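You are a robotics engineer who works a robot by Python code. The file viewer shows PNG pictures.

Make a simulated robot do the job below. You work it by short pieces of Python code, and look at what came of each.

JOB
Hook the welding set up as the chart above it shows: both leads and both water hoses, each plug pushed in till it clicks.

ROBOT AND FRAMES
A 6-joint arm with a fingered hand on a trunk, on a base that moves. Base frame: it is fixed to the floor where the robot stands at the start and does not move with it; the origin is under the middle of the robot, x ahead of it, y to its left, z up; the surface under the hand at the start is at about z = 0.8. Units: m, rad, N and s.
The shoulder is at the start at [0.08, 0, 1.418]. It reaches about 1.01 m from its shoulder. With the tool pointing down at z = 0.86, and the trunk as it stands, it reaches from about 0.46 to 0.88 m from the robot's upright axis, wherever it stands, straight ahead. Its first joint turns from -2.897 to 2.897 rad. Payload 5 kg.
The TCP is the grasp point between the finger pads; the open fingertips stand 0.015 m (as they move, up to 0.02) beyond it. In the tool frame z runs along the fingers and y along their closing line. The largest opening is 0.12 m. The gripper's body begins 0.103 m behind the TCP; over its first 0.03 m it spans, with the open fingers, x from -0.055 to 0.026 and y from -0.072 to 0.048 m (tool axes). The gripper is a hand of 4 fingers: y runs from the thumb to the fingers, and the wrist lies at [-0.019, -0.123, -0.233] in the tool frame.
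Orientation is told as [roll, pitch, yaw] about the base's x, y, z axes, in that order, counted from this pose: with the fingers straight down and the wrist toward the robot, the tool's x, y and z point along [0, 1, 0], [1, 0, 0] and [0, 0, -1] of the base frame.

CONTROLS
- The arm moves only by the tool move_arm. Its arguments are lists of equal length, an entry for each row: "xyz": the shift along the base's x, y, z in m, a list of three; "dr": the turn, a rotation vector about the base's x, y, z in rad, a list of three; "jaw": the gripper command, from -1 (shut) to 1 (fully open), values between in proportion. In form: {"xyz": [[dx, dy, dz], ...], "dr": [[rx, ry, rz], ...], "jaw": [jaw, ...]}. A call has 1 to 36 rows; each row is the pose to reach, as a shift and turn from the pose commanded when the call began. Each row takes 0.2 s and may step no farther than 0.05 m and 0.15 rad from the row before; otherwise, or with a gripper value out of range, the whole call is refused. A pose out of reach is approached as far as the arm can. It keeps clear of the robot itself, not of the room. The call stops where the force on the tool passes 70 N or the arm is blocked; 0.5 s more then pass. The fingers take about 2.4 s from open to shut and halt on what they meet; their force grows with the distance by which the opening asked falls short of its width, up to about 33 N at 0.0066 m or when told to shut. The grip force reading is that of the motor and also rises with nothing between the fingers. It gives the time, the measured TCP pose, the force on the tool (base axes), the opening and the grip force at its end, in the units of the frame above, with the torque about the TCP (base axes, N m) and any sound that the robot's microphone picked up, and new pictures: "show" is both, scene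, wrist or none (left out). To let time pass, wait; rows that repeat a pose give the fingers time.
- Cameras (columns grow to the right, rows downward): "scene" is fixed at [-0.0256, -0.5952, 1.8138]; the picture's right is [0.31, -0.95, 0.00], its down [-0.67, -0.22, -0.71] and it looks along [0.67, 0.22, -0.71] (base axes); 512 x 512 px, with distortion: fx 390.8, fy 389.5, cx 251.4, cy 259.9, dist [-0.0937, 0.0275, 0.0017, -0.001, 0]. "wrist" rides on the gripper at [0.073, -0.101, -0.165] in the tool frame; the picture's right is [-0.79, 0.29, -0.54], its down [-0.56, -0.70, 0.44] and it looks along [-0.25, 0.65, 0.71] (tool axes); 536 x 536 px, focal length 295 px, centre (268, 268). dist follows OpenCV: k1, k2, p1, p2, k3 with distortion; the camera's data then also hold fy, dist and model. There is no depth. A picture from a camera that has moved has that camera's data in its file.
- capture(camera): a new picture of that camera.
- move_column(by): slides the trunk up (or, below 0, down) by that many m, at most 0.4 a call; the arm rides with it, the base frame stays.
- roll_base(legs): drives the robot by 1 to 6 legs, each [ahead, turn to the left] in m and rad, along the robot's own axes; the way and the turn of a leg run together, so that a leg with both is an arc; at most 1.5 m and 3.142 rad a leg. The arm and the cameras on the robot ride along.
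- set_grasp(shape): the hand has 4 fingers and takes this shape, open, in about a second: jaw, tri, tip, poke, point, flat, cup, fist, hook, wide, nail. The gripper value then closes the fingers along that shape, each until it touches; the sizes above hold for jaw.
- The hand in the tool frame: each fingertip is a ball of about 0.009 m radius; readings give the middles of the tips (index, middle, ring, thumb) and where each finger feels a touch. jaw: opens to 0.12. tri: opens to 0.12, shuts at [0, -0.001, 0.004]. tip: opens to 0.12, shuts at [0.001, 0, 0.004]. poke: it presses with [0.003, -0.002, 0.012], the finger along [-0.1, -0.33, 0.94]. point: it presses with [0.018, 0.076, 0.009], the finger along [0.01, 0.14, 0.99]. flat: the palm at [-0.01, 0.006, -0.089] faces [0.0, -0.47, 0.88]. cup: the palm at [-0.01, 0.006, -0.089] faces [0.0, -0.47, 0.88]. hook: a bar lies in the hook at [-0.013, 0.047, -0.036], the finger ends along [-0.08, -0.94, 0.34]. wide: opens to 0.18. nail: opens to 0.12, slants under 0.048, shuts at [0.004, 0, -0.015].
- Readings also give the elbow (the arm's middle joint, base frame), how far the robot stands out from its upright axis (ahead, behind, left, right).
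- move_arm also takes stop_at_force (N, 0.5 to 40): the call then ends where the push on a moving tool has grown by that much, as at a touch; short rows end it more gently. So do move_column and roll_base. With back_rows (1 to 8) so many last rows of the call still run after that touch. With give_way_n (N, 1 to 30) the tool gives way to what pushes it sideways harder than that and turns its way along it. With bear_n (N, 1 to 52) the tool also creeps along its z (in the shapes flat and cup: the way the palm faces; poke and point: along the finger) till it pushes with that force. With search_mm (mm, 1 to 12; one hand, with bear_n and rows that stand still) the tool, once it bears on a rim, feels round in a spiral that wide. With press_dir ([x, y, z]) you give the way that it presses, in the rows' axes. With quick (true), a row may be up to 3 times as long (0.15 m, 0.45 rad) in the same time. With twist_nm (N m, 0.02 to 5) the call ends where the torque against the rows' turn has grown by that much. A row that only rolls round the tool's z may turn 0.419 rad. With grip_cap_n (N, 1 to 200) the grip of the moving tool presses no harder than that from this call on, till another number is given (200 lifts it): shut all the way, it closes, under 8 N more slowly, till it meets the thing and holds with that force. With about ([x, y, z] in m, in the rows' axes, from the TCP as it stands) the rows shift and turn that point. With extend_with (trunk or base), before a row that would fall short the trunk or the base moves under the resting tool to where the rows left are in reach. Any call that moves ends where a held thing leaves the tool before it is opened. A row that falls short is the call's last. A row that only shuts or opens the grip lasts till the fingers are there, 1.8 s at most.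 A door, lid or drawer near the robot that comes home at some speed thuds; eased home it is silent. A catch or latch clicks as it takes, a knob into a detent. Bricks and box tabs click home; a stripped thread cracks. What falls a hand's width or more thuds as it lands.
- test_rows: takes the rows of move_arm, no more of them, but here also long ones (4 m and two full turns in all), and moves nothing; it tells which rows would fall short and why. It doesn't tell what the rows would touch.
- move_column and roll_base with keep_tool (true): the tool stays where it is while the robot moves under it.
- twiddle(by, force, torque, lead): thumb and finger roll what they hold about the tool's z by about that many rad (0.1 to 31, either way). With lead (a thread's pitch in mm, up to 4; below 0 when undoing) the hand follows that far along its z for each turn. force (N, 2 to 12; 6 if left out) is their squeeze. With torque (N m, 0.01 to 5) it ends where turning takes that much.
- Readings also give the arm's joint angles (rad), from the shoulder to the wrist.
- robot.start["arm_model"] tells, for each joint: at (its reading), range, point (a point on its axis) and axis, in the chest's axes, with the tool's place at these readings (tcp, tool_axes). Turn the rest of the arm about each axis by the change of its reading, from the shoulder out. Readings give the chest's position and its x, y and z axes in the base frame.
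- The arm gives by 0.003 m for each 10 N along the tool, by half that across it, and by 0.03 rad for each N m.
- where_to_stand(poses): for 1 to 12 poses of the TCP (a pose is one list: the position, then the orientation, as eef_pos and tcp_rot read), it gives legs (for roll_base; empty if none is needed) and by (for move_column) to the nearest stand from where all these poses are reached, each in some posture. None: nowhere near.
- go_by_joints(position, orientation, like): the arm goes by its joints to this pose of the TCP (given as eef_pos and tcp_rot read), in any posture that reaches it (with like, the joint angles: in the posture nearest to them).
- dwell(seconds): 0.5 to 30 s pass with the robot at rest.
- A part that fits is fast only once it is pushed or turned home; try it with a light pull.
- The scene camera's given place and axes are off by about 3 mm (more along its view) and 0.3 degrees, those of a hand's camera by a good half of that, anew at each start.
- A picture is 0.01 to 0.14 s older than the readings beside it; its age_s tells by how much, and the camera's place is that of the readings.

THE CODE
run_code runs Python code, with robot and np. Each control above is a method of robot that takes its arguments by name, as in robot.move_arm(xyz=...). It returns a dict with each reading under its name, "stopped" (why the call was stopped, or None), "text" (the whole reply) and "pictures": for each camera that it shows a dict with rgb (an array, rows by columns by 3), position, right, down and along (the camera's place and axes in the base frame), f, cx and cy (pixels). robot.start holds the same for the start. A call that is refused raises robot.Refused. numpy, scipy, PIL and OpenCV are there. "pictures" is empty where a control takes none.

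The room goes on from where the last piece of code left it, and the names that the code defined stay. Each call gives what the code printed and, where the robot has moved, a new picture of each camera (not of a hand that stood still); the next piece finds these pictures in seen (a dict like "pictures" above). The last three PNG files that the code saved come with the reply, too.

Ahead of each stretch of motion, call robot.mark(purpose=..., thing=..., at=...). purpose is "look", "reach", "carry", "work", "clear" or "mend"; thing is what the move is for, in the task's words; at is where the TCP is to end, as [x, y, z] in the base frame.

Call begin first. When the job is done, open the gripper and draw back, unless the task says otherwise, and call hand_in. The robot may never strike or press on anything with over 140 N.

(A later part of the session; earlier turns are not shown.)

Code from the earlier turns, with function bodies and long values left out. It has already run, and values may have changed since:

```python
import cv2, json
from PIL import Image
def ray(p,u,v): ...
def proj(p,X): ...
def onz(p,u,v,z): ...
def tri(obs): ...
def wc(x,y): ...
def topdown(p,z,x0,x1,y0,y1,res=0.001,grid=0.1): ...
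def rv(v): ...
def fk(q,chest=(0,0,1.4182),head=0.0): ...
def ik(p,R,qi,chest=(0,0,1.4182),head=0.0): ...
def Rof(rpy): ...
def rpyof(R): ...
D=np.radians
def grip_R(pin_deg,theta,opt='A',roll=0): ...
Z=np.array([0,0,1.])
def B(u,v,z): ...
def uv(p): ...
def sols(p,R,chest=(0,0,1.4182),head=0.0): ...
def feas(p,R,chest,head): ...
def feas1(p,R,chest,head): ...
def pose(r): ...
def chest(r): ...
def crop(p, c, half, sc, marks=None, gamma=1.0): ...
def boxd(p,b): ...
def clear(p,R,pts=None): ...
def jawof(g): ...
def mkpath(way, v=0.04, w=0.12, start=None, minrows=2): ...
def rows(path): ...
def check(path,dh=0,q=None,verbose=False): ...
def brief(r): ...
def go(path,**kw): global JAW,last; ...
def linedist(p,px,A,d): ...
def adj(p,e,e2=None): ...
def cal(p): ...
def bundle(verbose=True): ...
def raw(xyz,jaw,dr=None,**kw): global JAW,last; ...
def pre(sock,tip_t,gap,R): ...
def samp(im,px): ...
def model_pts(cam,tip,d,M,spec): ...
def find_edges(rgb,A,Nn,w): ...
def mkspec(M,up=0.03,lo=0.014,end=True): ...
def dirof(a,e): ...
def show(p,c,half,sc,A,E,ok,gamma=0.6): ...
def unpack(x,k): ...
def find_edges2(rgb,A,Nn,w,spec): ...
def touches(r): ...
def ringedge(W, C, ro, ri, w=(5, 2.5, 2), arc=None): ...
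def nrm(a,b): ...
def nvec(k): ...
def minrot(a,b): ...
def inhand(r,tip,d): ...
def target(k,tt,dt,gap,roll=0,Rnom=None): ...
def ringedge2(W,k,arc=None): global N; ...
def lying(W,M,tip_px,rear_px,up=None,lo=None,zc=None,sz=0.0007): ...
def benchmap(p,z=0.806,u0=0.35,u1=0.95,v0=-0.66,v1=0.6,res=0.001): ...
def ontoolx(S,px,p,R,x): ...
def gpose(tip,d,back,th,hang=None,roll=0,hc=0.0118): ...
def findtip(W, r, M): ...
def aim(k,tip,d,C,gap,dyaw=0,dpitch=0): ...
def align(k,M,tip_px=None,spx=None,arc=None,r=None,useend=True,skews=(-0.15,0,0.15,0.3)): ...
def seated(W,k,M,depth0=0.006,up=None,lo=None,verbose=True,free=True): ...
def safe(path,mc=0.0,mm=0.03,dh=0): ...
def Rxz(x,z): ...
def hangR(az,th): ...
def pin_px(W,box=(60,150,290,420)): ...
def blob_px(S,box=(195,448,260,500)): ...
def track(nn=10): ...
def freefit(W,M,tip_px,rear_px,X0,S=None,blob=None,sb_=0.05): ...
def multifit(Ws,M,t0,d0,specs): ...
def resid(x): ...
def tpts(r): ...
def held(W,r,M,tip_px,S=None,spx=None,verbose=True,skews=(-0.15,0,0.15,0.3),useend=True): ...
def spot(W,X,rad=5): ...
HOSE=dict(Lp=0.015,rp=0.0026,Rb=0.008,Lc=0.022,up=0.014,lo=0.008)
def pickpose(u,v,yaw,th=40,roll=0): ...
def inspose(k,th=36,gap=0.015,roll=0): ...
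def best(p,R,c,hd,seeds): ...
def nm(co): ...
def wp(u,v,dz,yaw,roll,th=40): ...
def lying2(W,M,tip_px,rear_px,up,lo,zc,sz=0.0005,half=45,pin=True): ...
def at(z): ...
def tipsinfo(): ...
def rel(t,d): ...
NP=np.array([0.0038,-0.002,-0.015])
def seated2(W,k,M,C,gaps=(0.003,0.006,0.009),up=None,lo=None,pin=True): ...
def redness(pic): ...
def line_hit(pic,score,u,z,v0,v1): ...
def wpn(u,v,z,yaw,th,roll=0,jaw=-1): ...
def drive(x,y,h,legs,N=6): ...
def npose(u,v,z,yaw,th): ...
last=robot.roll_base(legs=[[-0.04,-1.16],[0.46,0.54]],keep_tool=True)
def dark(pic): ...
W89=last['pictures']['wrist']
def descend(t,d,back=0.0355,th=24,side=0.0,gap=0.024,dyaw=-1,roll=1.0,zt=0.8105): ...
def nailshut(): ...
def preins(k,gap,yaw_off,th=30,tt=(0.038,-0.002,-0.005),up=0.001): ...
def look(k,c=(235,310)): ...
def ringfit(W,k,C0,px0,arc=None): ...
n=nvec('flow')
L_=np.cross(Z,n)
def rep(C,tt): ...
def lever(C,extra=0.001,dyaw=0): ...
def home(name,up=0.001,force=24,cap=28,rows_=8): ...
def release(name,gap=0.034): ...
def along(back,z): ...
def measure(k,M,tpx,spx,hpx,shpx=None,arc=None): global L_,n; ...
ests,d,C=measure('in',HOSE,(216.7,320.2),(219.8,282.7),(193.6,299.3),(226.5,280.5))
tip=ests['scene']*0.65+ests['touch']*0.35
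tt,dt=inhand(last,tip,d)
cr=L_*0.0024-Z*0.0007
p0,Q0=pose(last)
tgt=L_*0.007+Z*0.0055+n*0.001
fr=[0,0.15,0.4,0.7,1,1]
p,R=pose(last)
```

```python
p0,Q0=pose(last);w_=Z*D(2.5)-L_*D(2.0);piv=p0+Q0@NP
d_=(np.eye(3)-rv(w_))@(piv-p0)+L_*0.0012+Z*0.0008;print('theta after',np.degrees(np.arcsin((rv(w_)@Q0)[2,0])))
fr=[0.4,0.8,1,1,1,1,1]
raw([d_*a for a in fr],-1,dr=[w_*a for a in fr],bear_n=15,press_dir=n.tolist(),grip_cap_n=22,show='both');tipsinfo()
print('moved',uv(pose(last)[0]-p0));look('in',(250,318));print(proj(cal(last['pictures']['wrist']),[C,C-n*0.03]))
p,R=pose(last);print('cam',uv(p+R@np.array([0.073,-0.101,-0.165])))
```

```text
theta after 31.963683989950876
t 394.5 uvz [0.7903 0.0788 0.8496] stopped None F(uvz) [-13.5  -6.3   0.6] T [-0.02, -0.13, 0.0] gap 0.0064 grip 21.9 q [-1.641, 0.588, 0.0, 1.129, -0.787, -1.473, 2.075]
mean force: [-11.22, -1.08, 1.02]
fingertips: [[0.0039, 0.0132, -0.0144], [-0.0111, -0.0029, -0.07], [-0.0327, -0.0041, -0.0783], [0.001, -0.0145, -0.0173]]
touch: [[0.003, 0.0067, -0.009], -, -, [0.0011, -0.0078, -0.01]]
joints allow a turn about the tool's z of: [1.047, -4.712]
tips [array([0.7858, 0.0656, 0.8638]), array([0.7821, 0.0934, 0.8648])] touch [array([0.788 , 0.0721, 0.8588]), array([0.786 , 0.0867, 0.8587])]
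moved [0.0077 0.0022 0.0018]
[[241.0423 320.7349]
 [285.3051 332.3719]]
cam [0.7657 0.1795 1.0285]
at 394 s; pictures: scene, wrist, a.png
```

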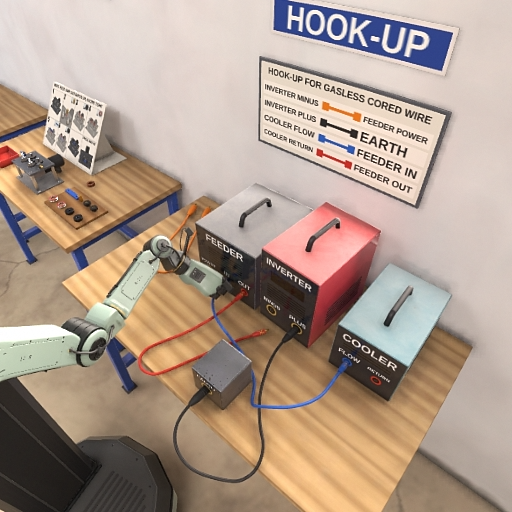

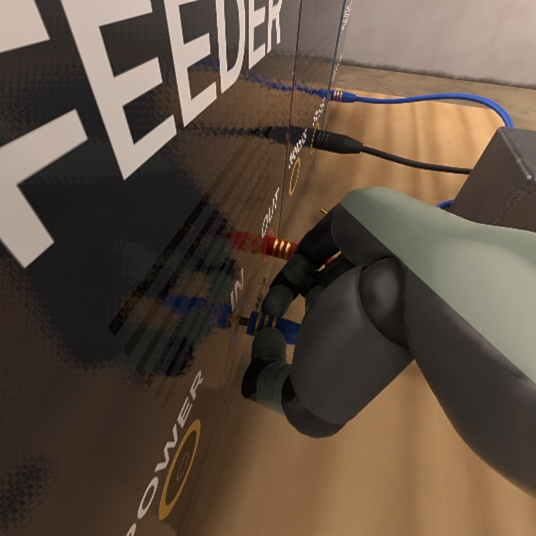

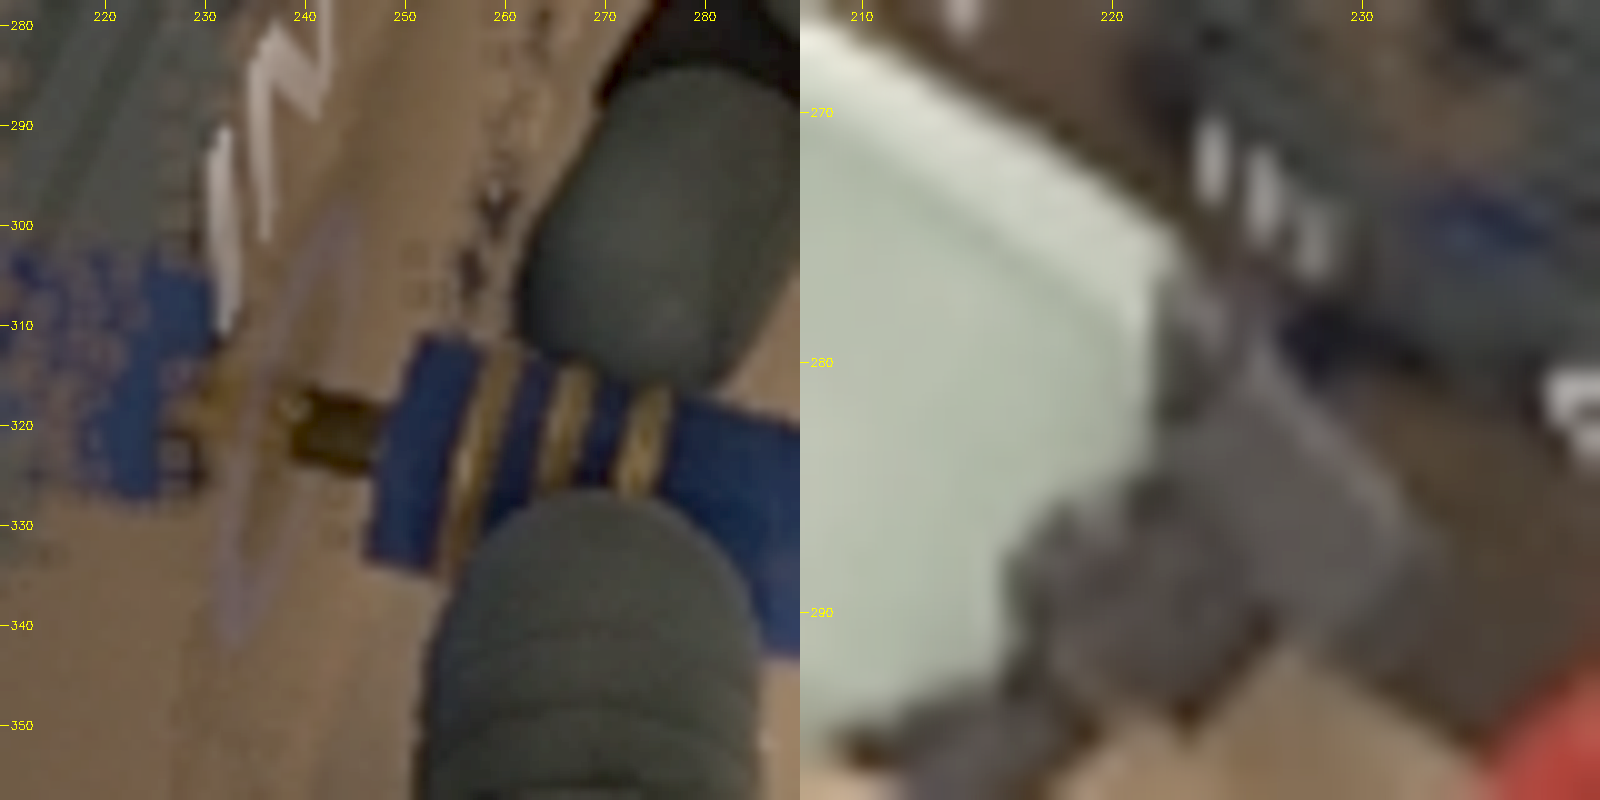

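```python
def home(name,up=0.001,force=24,cap=28,rows_=8,gw=1.0,side=0.0):
    p0,Q0=pose(last);kw=dict(give_way_n=gw) if gw else {}
    raw([Z*up+L_*side]*rows_,-1,bear_n=force,press_dir=n.tolist(),grip_cap_n=cap,show='wrist',**kw);tipsinfo();print('moved',uv(pose(last)[0]-p0))
    Wa=last['pictures']['wrist'];ims=[crop(Wa,(255,318),40,10,None,0.6)]
    if 'snap' in last['text']:
        p0,Q0=pose(last);robot.mark(purpose="work",thing=name+" (light pull check)",at=p0.tolist())
        raw([[0,0,0]]*6,-1,bear_n=6,give_way_n=1.5,press_dir=(-n).tolist(),grip_cap_n=18,show='wrist');print('moved',uv(pose(last)[0]-p0))
        ims.append(crop(last['pictures']['wrist'],(255,318),40,10,None,0.6))
    Image.fromarray(np.hstack(ims)).save('a.png')
home("blue hose plug in IN",0.0003,force=26,cap=30,gw=5)
```

```text
t 396.3 uvz [0.7961 0.0798 0.8497] stopped None F(uvz) [-23.2  -3.    1. ] T [-0.03, -0.18, -0.04] gap 0.0067 grip 29.4 q [-1.637, 0.611, 0.0, 1.093, -0.787, -1.461, 2.084]
mean force: [-20.87, 4.49, 1.29]
fingertips: [[0.0039, 0.0132, -0.0144], [-0.0111, -0.0029, -0.07], [-0.0327, -0.0041, -0.0783], [-0.002, -0.0144, -0.0176]]
touch: [[0.0028, 0.008, -0.0083], -, -, [-0.0003, -0.0076, -0.0116]]
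joints allow a turn about the tool's z of: [1.047, -4.712]
tips [array([0.7916, 0.0666, 0.864 ]), array([0.7852, 0.0943, 0.8636])] touch [array([0.794 , 0.0718, 0.8582]), array([0.7897, 0.0874, 0.8594])]
moved [0.0058 0.0009 0.0001]
at 396 s; pictures: scene, wrist, a.png
```

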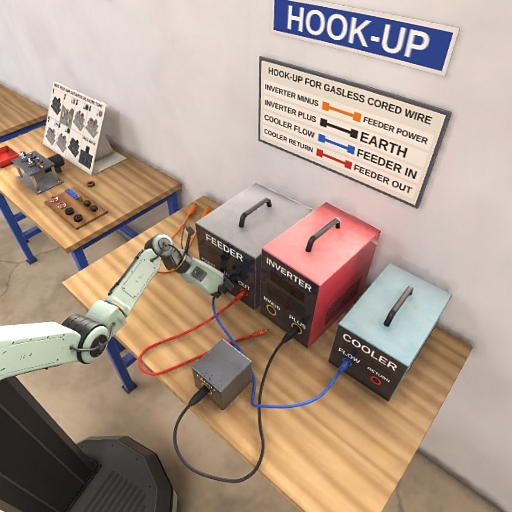

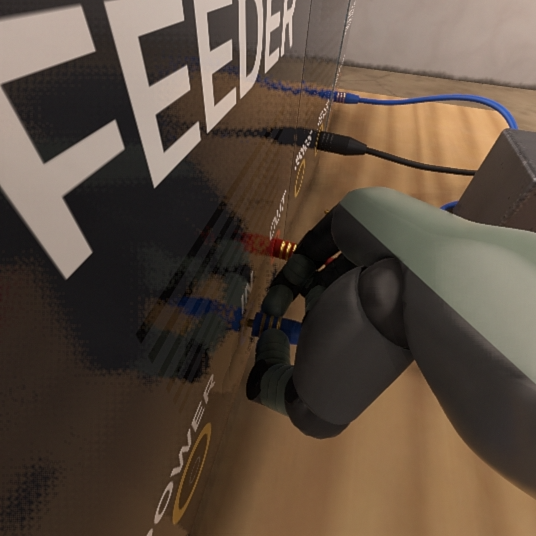

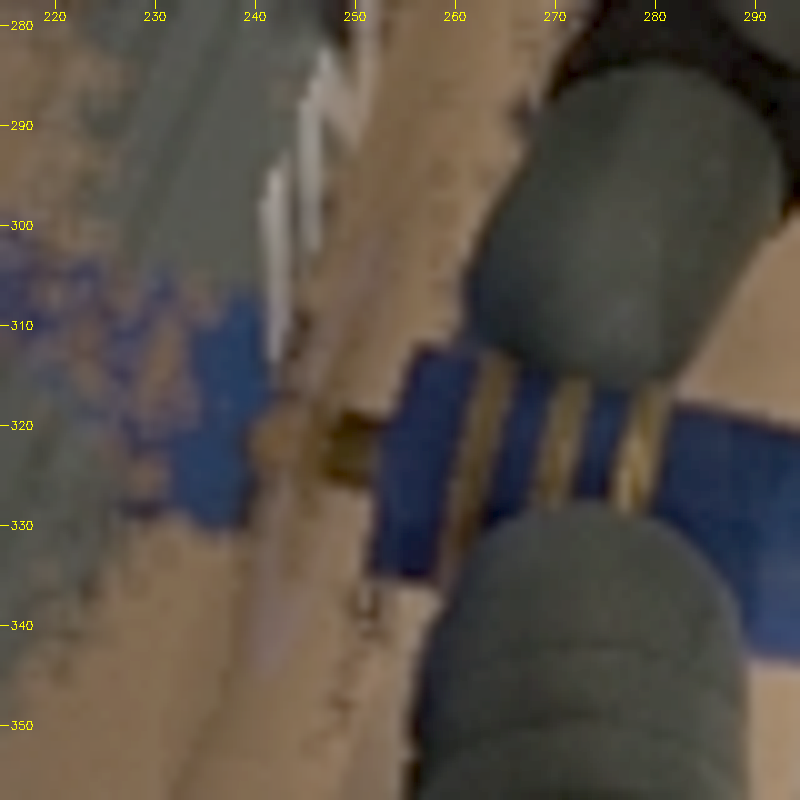

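```python
p0,Q0=pose(last);w_=Z*D(-2.0);piv=p0+Q0@NP;d_=(np.eye(3)-rv(w_))@(piv-p0)+L_*0.002+Z*0.0007
fr=[0.6,1,1,1,1,1,1]
raw([d_*a for a in fr],-1,dr=[w_*a for a in fr],bear_n=33,press_dir=n.tolist(),grip_cap_n=33,show='wrist');tipsinfo();print('moved',uv(pose(last)[0]-p0))
Image.fromarray(crop(last['pictures']['wrist'],(258,320),40,10,None,0.6)).save('a.png')
p,R=pose(last);print('cam',uv(p+R@np.array([0.073,-0.101,-0.165])))
```

```text
t 397.9 uvz [0.7998 0.0808 0.8496] stopped None F(uvz) [-33.   -5.2   2.7] T [-0.1, -0.23, -0.09] gap 0.0067 grip 33.2 q [-1.641, 0.654, 0.0, 1.012, -0.798, -1.47, 2.136]
mean force: [-28.25, 6.55, 1.89]
fingertips: [[0.0048, 0.0123, -0.0131], [-0.0111, -0.0029, -0.07], [-0.0327, -0.0041, -0.0783], [-0.0028, -0.0138, -0.019]]
touch: [[0.0037, 0.007, -0.0087], -, -, [0.0012, -0.0081, -0.0108]]
joints allow a turn about the tool's z of: [1.047, -4.538]
heard: snap
tips [array([0.7964, 0.0686, 0.8632]), array([0.7881, 0.0951, 0.8644])] touch [array([0.798 , 0.0738, 0.8589]), array([0.7955, 0.0891, 0.8594])]
moved [ 0.0037  0.001  -0.0001]
cam [0.7802 0.1823 1.0287]
at 398 s; pictures: scene, wrist, a.png
```

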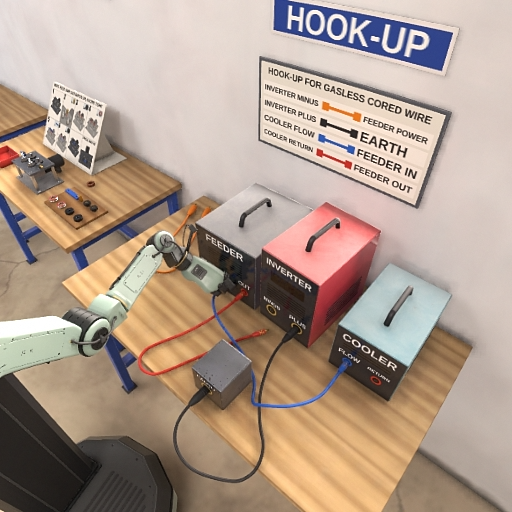

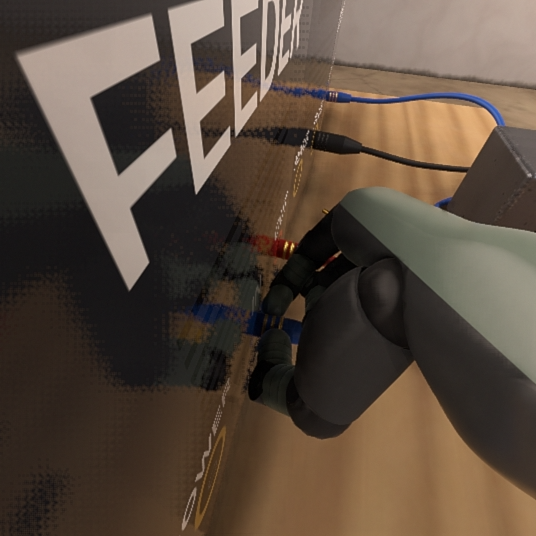

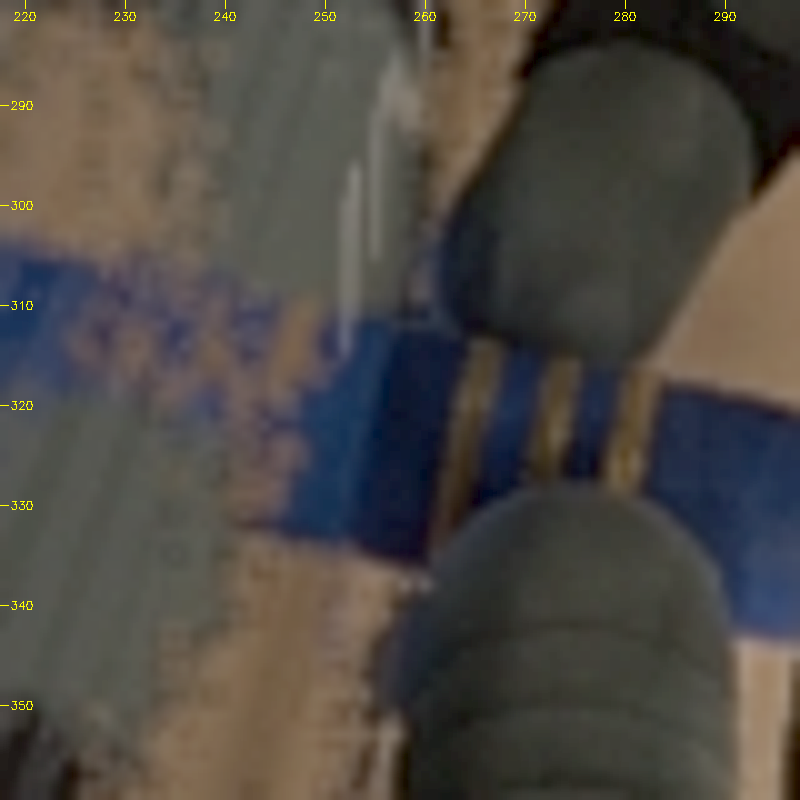

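```python
p0,Q0=pose(last);robot.mark(purpose="work",thing="blue hose plug in IN (light pull check)",at=p0.tolist())
raw([[0,0,0]]*7,-1,bear_n=6,give_way_n=1.5,press_dir=(-n).tolist(),grip_cap_n=18,show='both');print('moved',uv(pose(last)[0]-p0))
W96=last['pictures']['wrist'];S96=last['pictures']['scene']
Image.fromarray(np.hstack([crop(W96,(255,318),40,10,None,0.6),benchmap(S96,0.808,0.42,0.82,-0.35,0.15,0.0005)])).save('a.png')
tA,dA,im=lying2(W89,HOSE,(155.5,185.5),(97,207),0.02,0.02,0.8083)
```

```text
t 399.6 uvz [0.7974 0.0794 0.8516] stopped None F(uvz) [ 5.1 -2.1 -0.8] T [-0.02, 0.09, 0.08] gap 0.0034 grip 17.7 q [-1.641, 0.623, 0.0, 1.086, -0.789, -1.496, 2.091]
mean force: [-3.8, -1.99, -0.56]
fingertips: [[0.005, 0.0123, -0.0128], [-0.0111, -0.0029, -0.07], [-0.0327, -0.0041, -0.0783], [0.0013, -0.0148, -0.0163]]
touch: [[0.0025, 0.0058, -0.0076], -, -, [0.0022, -0.0087, -0.0099]]
joints allow a turn about the tool's z of: [1.047, -4.712]
moved [-0.0023 -0.0014  0.002 ]
tip uvz [ 0.7784 -0.1249  0.809 ] yaw -50.9 pitch 1.3 | rough yaw -51.4
at 400 s; pictures: scene, wrist, a.png
```

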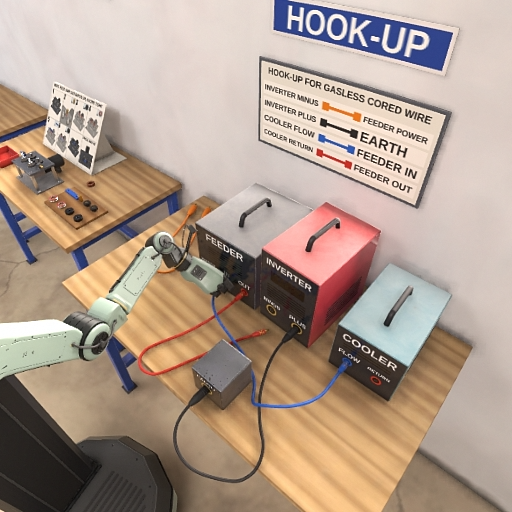

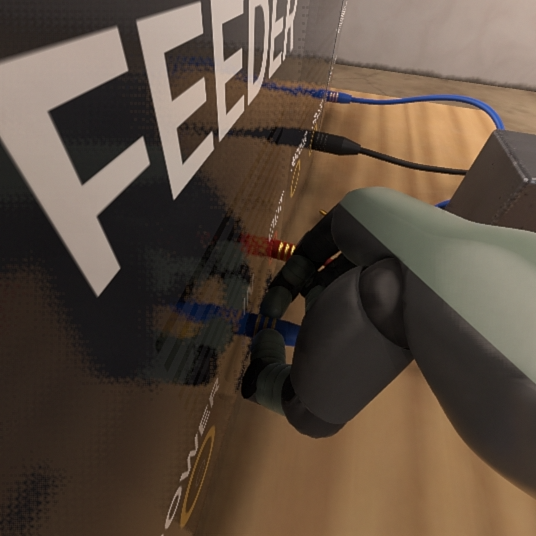

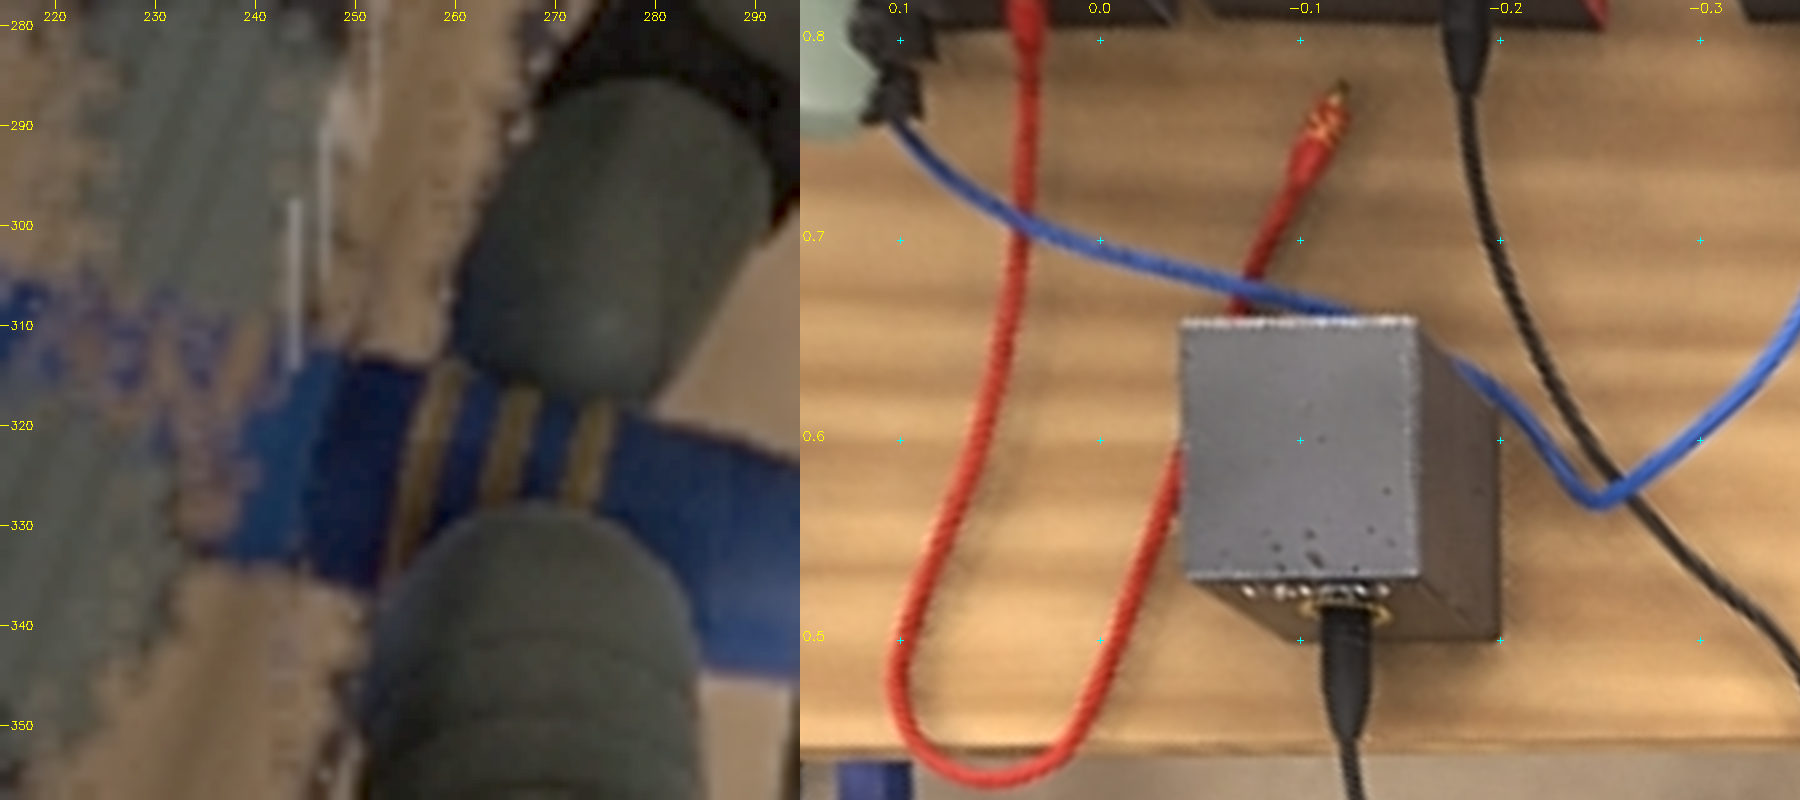

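```python
release("blue hose plug in IN",0.032)
j=jawof(0.028);gA=uv(tA-dirof(D(-51),0)*0.0355)
way=[wpn(0.755,0.06,0.905,-27,30,0,j),wpn(0.745,-0.03,0.905,-36,28,0,j),wpn(gA[0],gA[1]+0.005,0.875,-43,26,0,j),wpn(gA[0],gA[1],0.83,-44,26,0.3,j)]
robot.mark(purpose="reach",thing="red hose, second plug",at=wpn(gA[0],gA[1],0.81,-44,26)[0].tolist())
go(safe(mkpath(way,v=0.033,w=0.12),0.004),show='wrist',grip_cap_n=6);tipsinfo()
W97=last['pictures']['wrist'];c1=proj(cal(W97),[tA,tA-dA*0.045]);print(c1)
Image.fromarray(crop(W97,(250,330),60,8,list(c1),0.6)).save('a.png')
```

```text
t 402.7 uvz [0.7873 0.0776 0.8671] stopped None F(uvz) [ 1.   0.1 -0.5] T [0.01, 0.02, 0.02] gap 0.0333 grip 0.1 q [-1.644, 0.607, 0.0, 1.159, -0.787, -1.543, 2.054]
fingertips: [[0.0032, 0.0254, -0.0146], [-0.0108, -0.0041, -0.0558], [-0.0328, -0.0081, -0.0645], [0.0026, -0.0261, -0.0173]]
joints allow a turn about the tool's z of: [1.047, -4.712]
rows 9 ikerr 0.0000 margin 0.32 clear (np.float64(0.008), 'cam', 'feeder') q end [-1.37  0.57  1.1  -0.76 -1.56  2.1 ]
t 405.0 uvz [ 0.7502 -0.1091  0.8145] stopped None F(uvz) [ 0.4 -0.1  0.6] T [0.01, -0.01, -0.02] gap 0.0275 grip 0.0 q [-1.372, 0.572, 0.0, 1.1, -0.757, -1.562, 2.098]
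fingertips: [[0.0041, 0.0243, -0.0139], [-0.0108, -0.0041, -0.0558], [-0.0326, -0.0081, -0.0669], [0.0028, -0.0241, -0.0164]]
joints allow a turn about the tool's z of: [1.047, -4.712]
tips [array([ 0.7396, -0.1312,  0.8286]), array([ 0.7541, -0.085 ,  0.8306])] touch []
[[218.4567 313.5316]
 [275.4711 341.3674]]
at 405 s; pictures: scene, wrist, a.png
```

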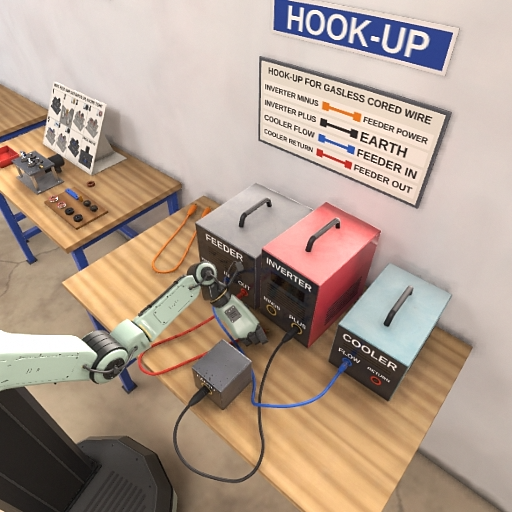

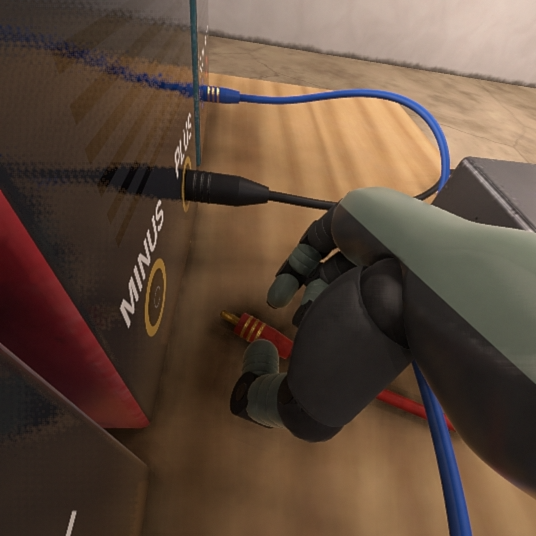

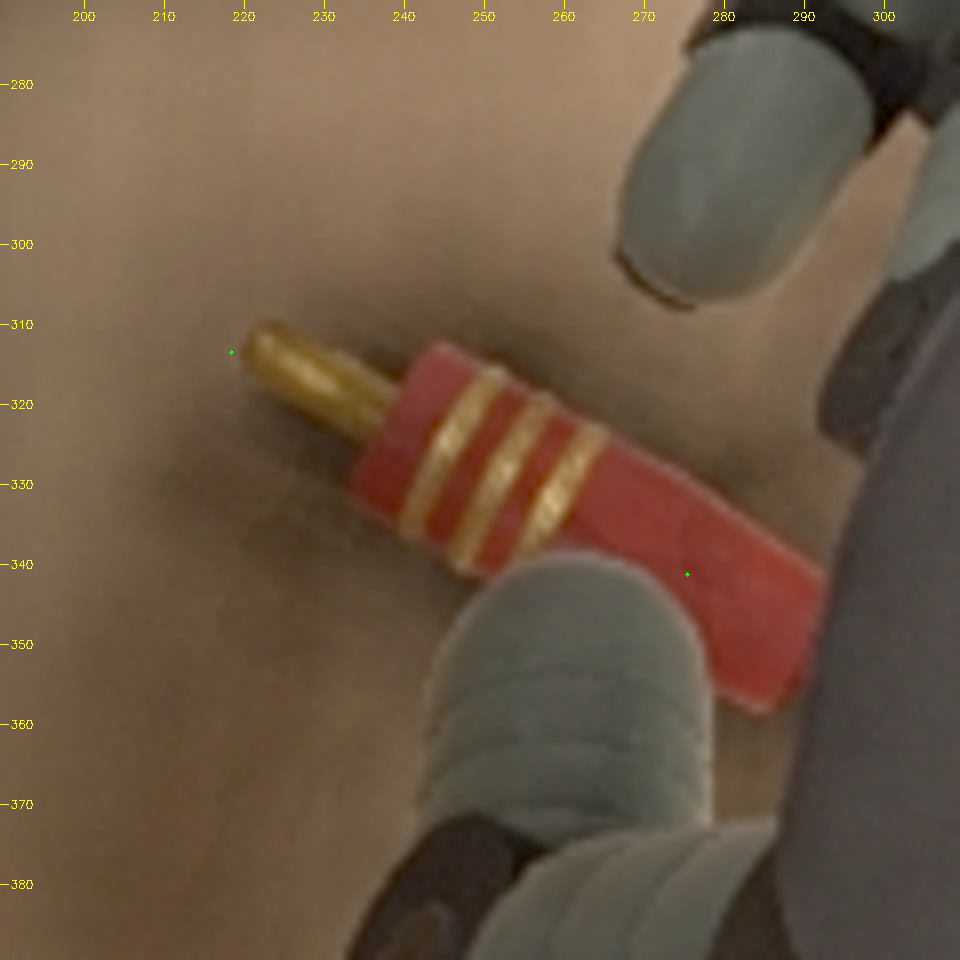

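```python
tA,dA,im=lying2(W97,HOSE,(220,312.3),(288,350),0.02,0.010,0.8083);rel(tA,dA)
yaw=np.degrees(np.arctan2(dA[1],dA[0]))
tA,dA=descend(tA,dA,back=0.036,th=25,gap=0.0275,dyaw=-44.5-yaw,roll=0.3)
p,R=pose(last);print(clear(p,R))
```

```text
tip uvz [ 0.7767 -0.126   0.8088] yaw -53.5 pitch 0.8 | rough yaw -54.9
back 0.0294 side -0.0228 up 0.0203
back 0.0396 side 0.0246 up 0.0224
back 0.0345 side 0.0009 up 0.0213
t 407.2 uvz [ 0.7499 -0.1088  0.795 ] stopped stopped in row 8: the force on the tool changed by as much as was asked; the commanded pose now lies on the row's line, as far along as the tool got F(uvz) [ 0.9 -0.4  0.7] T [0.01, 0.02, -0.02] gap 0.0275 grip 0.0 q [-1.372, 0.59, 0.0, 1.018, -0.757, -1.529, 2.142]
fingertips: [[0.0041, 0.0243, -0.0139], [-0.0108, -0.0041, -0.0558], [-0.0326, -0.0081, -0.0669], [0.0028, -0.0241, -0.0164]]
touch: [[-0.0021, 0.0173, -0.0058], -, -, [-0.0025, -0.0196, -0.0057]]
joints allow a turn about the tool's z of: [1.047, -4.712]
stopped in row 8: the force on the tool changed by as much as was asked; the commanded pose now lies on the row's line, as far along as the tool got
tips [array([ 0.7392, -0.1308,  0.8092]), array([ 0.7542, -0.0848,  0.8112])] touch [array([ 0.7397, -0.1235,  0.7993]), array([ 0.7524, -0.0888,  0.7992])]
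tip uvz [ 0.7779 -0.1261  0.8085] yaw -54.5 pitch -0.1 | rough yaw -54.0
back 0.0310 side -0.0237 up 0.0006
back 0.0415 side 0.0236 up 0.0026
back 0.0362 side -0.0001 up 0.0016
(np.float64(0.003), 'ring', 'bench')
at 407 s; pictures: scene, wrist, a.png
```

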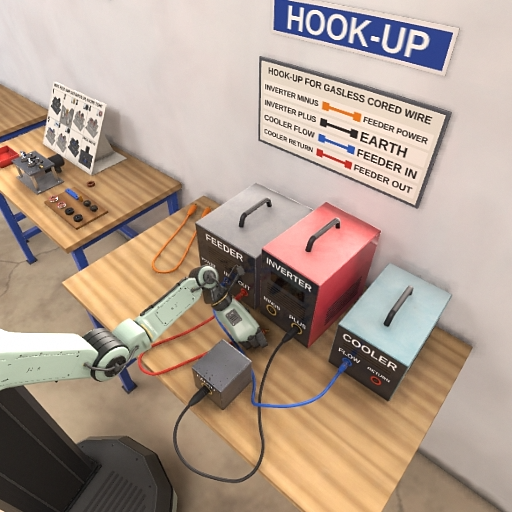

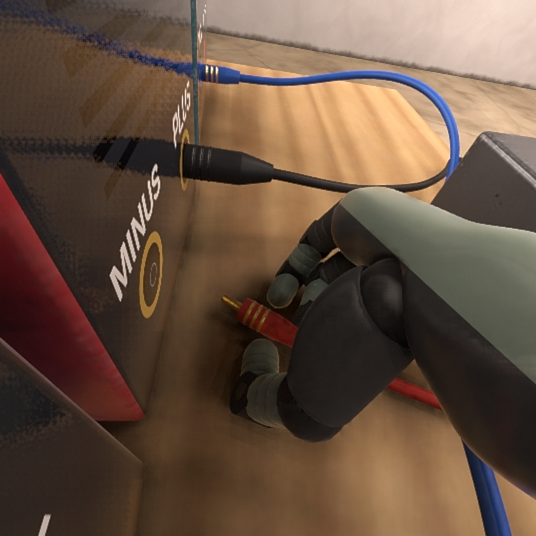

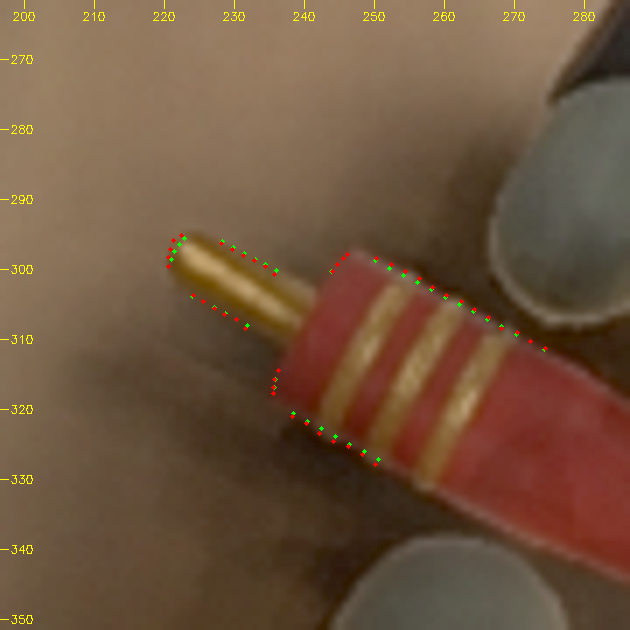

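```python
nailshut()
pi_=preins('ret',0.015,4,th=29,tt=(0.038,0.0,-0.004))
robot.mark(purpose="carry",thing="red hose plug to COOLER RETURN",at=pi_[0].tolist())
go(safe(mkpath([wpn(0.737,-0.109,0.828,-49,25)],v=0.008,w=0.05),0.002));tipsinfo();assert len(tpts(last))==2
wayR=[wpn(0.708,-0.13,0.885,-56,26),wpn(0.70,-0.22,0.902,-58,27),wpn(0.705,-0.35,0.902,-48,28),wpn(0.735,-0.445,0.885,-27,29),pi_]
path=safe(mkpath(wayR,v=0.024,w=0.1),0.004)
go(path,show='both',grip_cap_n=12);tipsinfo();look('ret',(228,306))
W98=last['pictures']['wrist'];S98=last['pictures']['scene']
```

```text
t 408.3 uvz [ 0.7496 -0.1088  0.7946] stopped None F(uvz) [ 1.  -0.5  4.4] T [0.01, 0.02, -0.01] gap 0.0131 grip 3.3 q [-1.372, 0.588, 0.0, 1.018, -0.756, -1.529, 2.142]
mean force: [0.24, 0.38, 2.02]
fingertips: [[0.005, 0.0134, -0.0136], [-0.0108, -0.0041, -0.0558], [-0.0326, -0.0081, -0.0669], [0.0028, -0.019, -0.0164]]
touch: [[0.0012, 0.0113, -0.0095], -, -, [-0.0002, -0.0116, -0.0119]]
joints allow a turn about the tool's z of: [1.047, -4.712]
tips [array([ 0.7436, -0.121 ,  0.809 ]), array([ 0.7521, -0.0896,  0.8107])] touch [array([ 0.7428, -0.1184,  0.8036]), array([ 0.7487, -0.0962,  0.8053])]
rows 4 ikerr 0.0000 margin 0.39 clear (np.float64(0.005), 'cam', 'feeder') q end [-1.38  0.6   1.05 -0.76 -1.62  2.17]
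t 409.5 uvz [ 0.7403 -0.1114  0.8115] stopped None F(uvz) [ 0.8 -1.1 -0.7] T [0.01, -0.03, -0.02] gap 0.0105 grip 3.2 q [-1.377, 0.599, 0.0, 1.047, -0.764, -1.618, 2.168]
fingertips: [[0.005, 0.0134, -0.0136], [-0.0111, -0.0043, -0.0642], [-0.0333, -0.0065, -0.0732], [0.0028, -0.019, -0.0164]]
touch: [[0.0055, 0.0042, -0.0129], -, -, [0.0022, -0.0095, -0.0159]]
joints allow a turn about the tool's z of: [0.873, -4.887]
tips [array([ 0.7336, -0.123 ,  0.826 ]), array([ 0.7444, -0.0923,  0.8275])] touch [array([ 0.7382, -0.115 ,  0.8255]), array([ 0.7401, -0.1007,  0.8268])]
rows 20 ikerr 0.0000 margin 0.19 clear (np.float64(0.01), 'cam', 'feeder') q end [-0.72  0.78  0.77 -0.3  -0.8   1.18]
t 414.0 uvz [ 0.7654 -0.4702  0.8408] stopped None F(uvz) [-0.7  1.2 -0.1] T [0.08, 0.03, -0.1] gap 0.0083 grip 12.1 q [-0.712, 0.792, 0.0, 0.756, -0.3, -0.806, 1.169]
fingertips: [[0.0046, 0.0122, -0.0149], [-0.0107, -0.0031, -0.0687], [-0.0333, -0.0048, -0.0777], [0.0047, -0.018, -0.0174]]
touch: [[0.0084, 0.006, -0.0087], -, -, [0.0014, -0.0119, -0.0101]]
joints allow a turn about the tool's z of: [0.349, -0.698]
tips [array([ 0.7636, -0.4827,  0.856 ]), array([ 0.7595, -0.4528,  0.8584])] touch [array([ 0.7692, -0.4759,  0.8524]), array([ 0.7607, -0.4588,  0.8504])]
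at 414 s; pictures: scene, wrist, a.png
```

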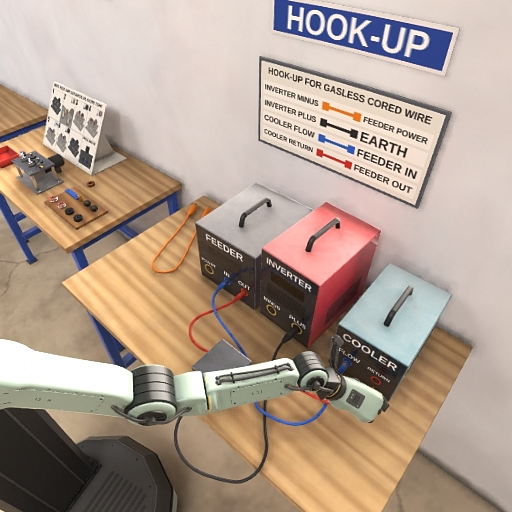

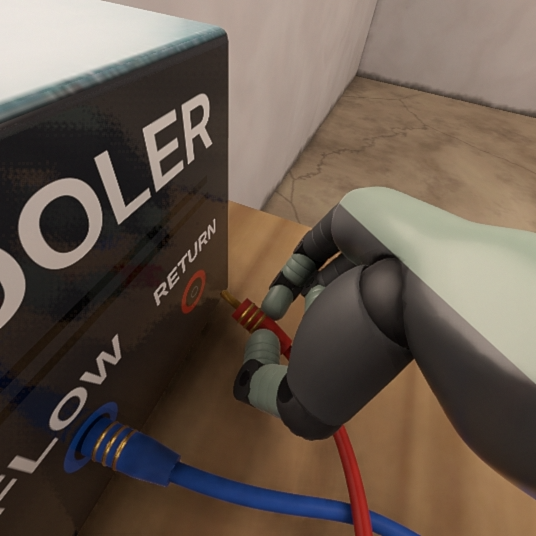

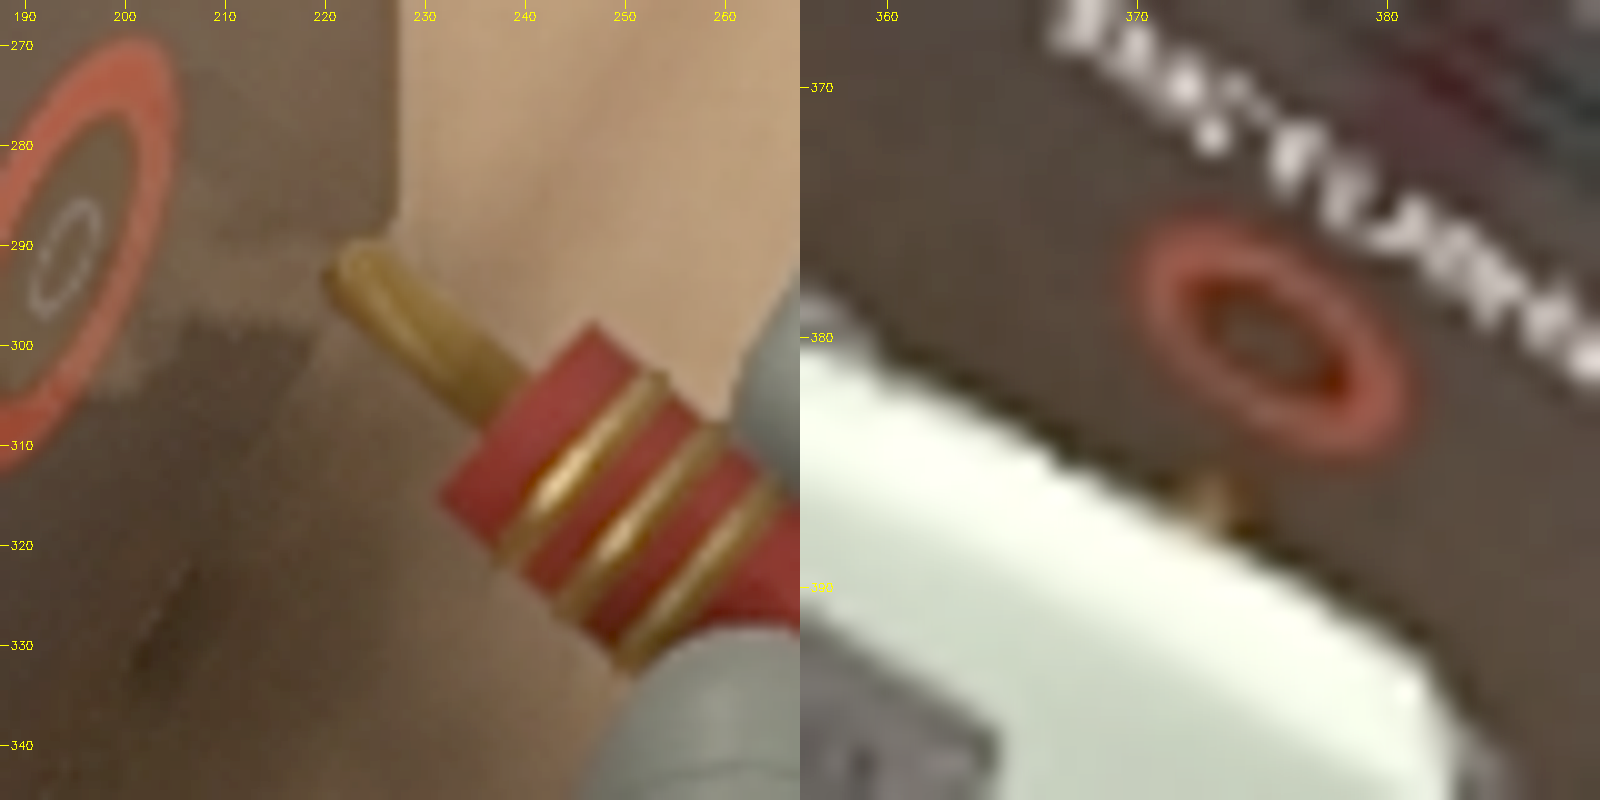

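```python
ests,d,C=measure('ret',HOSE,(221.5,290.8),(373.9,385.7),(193.9,291.4),(375.3,380.1))
tip,d,im=held(W98,last,HOSE,(221.5,290.8),skews=(0.2,0.35))
Image.fromarray(np.hstack([im,cv2.resize(benchmap(S98,0.83,0.42,0.86,-0.55,0.15,0.0007),(1002,630))])).save('b.png')
```

```text
ring [193.6754 291.2528] 0.999394290812478 [ 0.8138 -0.4652  0.8613]
ring tri [ 0.8133 -0.4647  0.8621] [0.0001, 0.0001]
tip uvz [ 0.7982 -0.4742  0.859 ] yaw -35.6 pitch 16.8 | in hand: theta 10.9 skew 16.3 grip at 0.0346 axis outward of tip centres 0.0092 y off -0.0003 cost 11.1
size along -0.0148 left -0.0096 up -0.0026 [375.6 386.6]
touch along -0.0154 left -0.0085 up -0.0008 [375.3 386.2]
scene along -0.0169 left -0.0058 up 0.0033 [374.5 385.2]
yaw err -13.0 pitch 16.8 ring in scene [375.3 380.1]
tip uvz [ 0.7982 -0.4742  0.859 ] yaw -35.6 pitch 16.8 | in hand: theta 10.9 skew 16.3 grip at 0.0346 axis outward of tip centres 0.0091 y off -0.0003 cost 11.1
at 414 s; pictures: a.png, b.png
```

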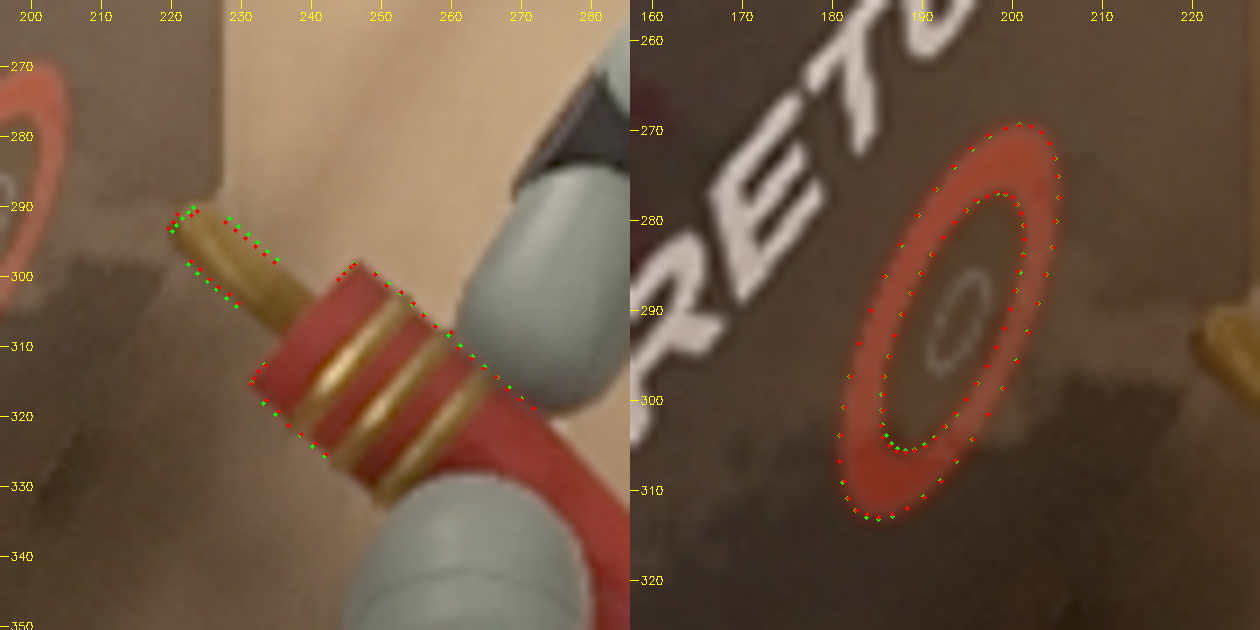

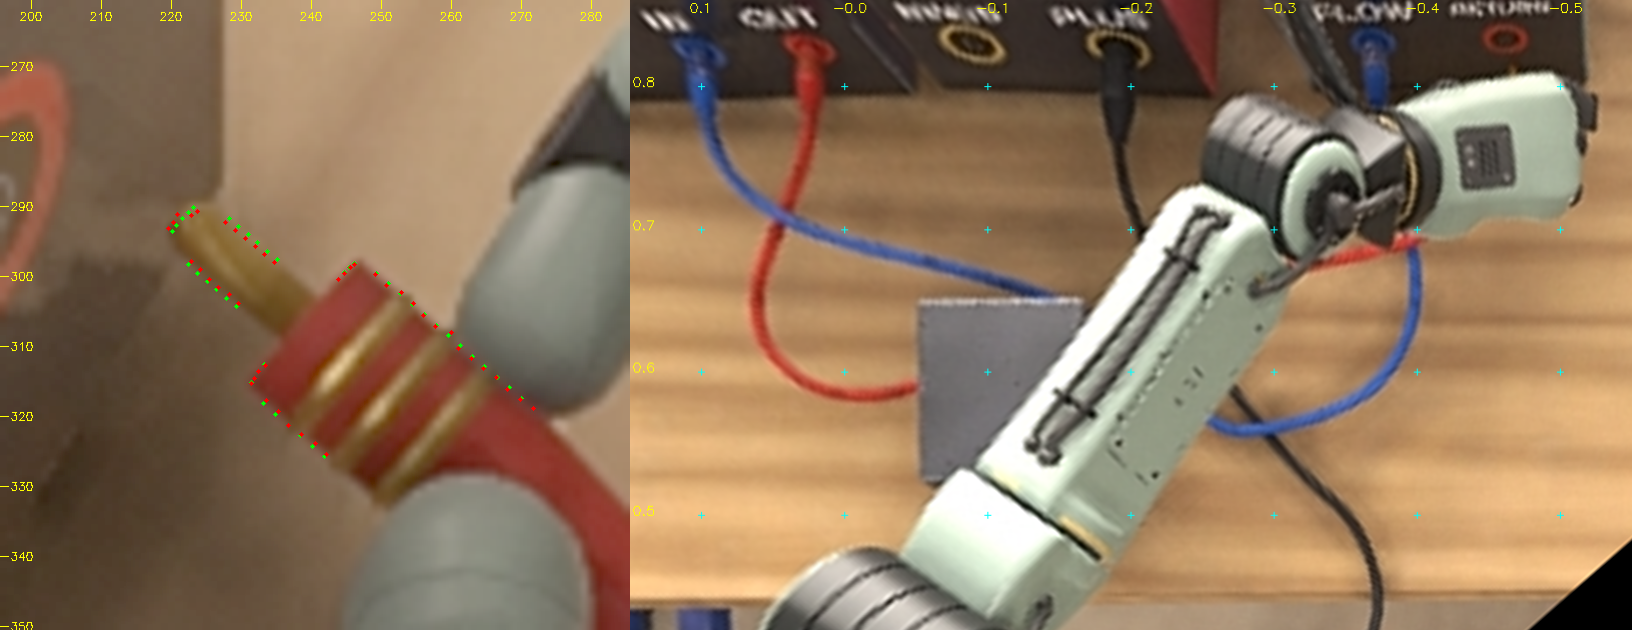

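```python
tip=ests['scene']*0.8+ests['touch']*0.2;tt,dt=inhand(last,tip,d)
p0,Q0=pose(last);R1=rv(Z*D(1.5)+L_*D(1.5))@Q0
go(safe(mkpath([(C-n*0.005+Z*0.0008-L_*0.0006-R1@tt,R1,-1)],v=0.008,w=0.05),0.004),show='both');tipsinfo()
e=rep(C,tt);look('ret',(230,304));print(proj(cal(last['pictures']['wrist']),[C-n*0.005+Z*0.0008-L_*0.0006]))
```

```text
rows 3 ikerr 0.0000 margin 0.64 clear (np.float64(0.031), 'idx', 'cool') q end [-0.73  0.84  0.68 -0.31 -0.79  1.16]
t 414.8 uvz [ 0.7751 -0.4645  0.8391] stopped None F(uvz) [-0.5  0.7 -0.5] T [0.03, 0.02, -0.05] gap 0.0082 grip 12.6 q [-0.724, 0.831, 0.0, 0.686, -0.304, -0.787, 1.157]
fingertips: [[0.0046, 0.0122, -0.0149], [-0.0107, -0.0031, -0.0687], [-0.0333, -0.0048, -0.0777], [0.0047, -0.018, -0.0174]]
touch: [[0.0082, 0.0066, -0.0089], -, -, [0.0009, -0.0108, -0.0103]]
joints allow a turn about the tool's z of: [0.349, -0.698]
tips [array([ 0.7739, -0.477 ,  0.8544]), array([ 0.7692, -0.4472,  0.8568])] touch [array([ 0.7791, -0.4707,  0.8507]), array([ 0.7699, -0.4543,  0.8487])]
predicted: along -0.0062 left -0.0001 up 0.0002 px [[222.3, 290.6], [213.7, 287.2]] [[374.2, 381.7], [375.3, 380.1]]
[[220.9863 288.7176]]
at 415 s; pictures: scene, wrist, a.png
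```

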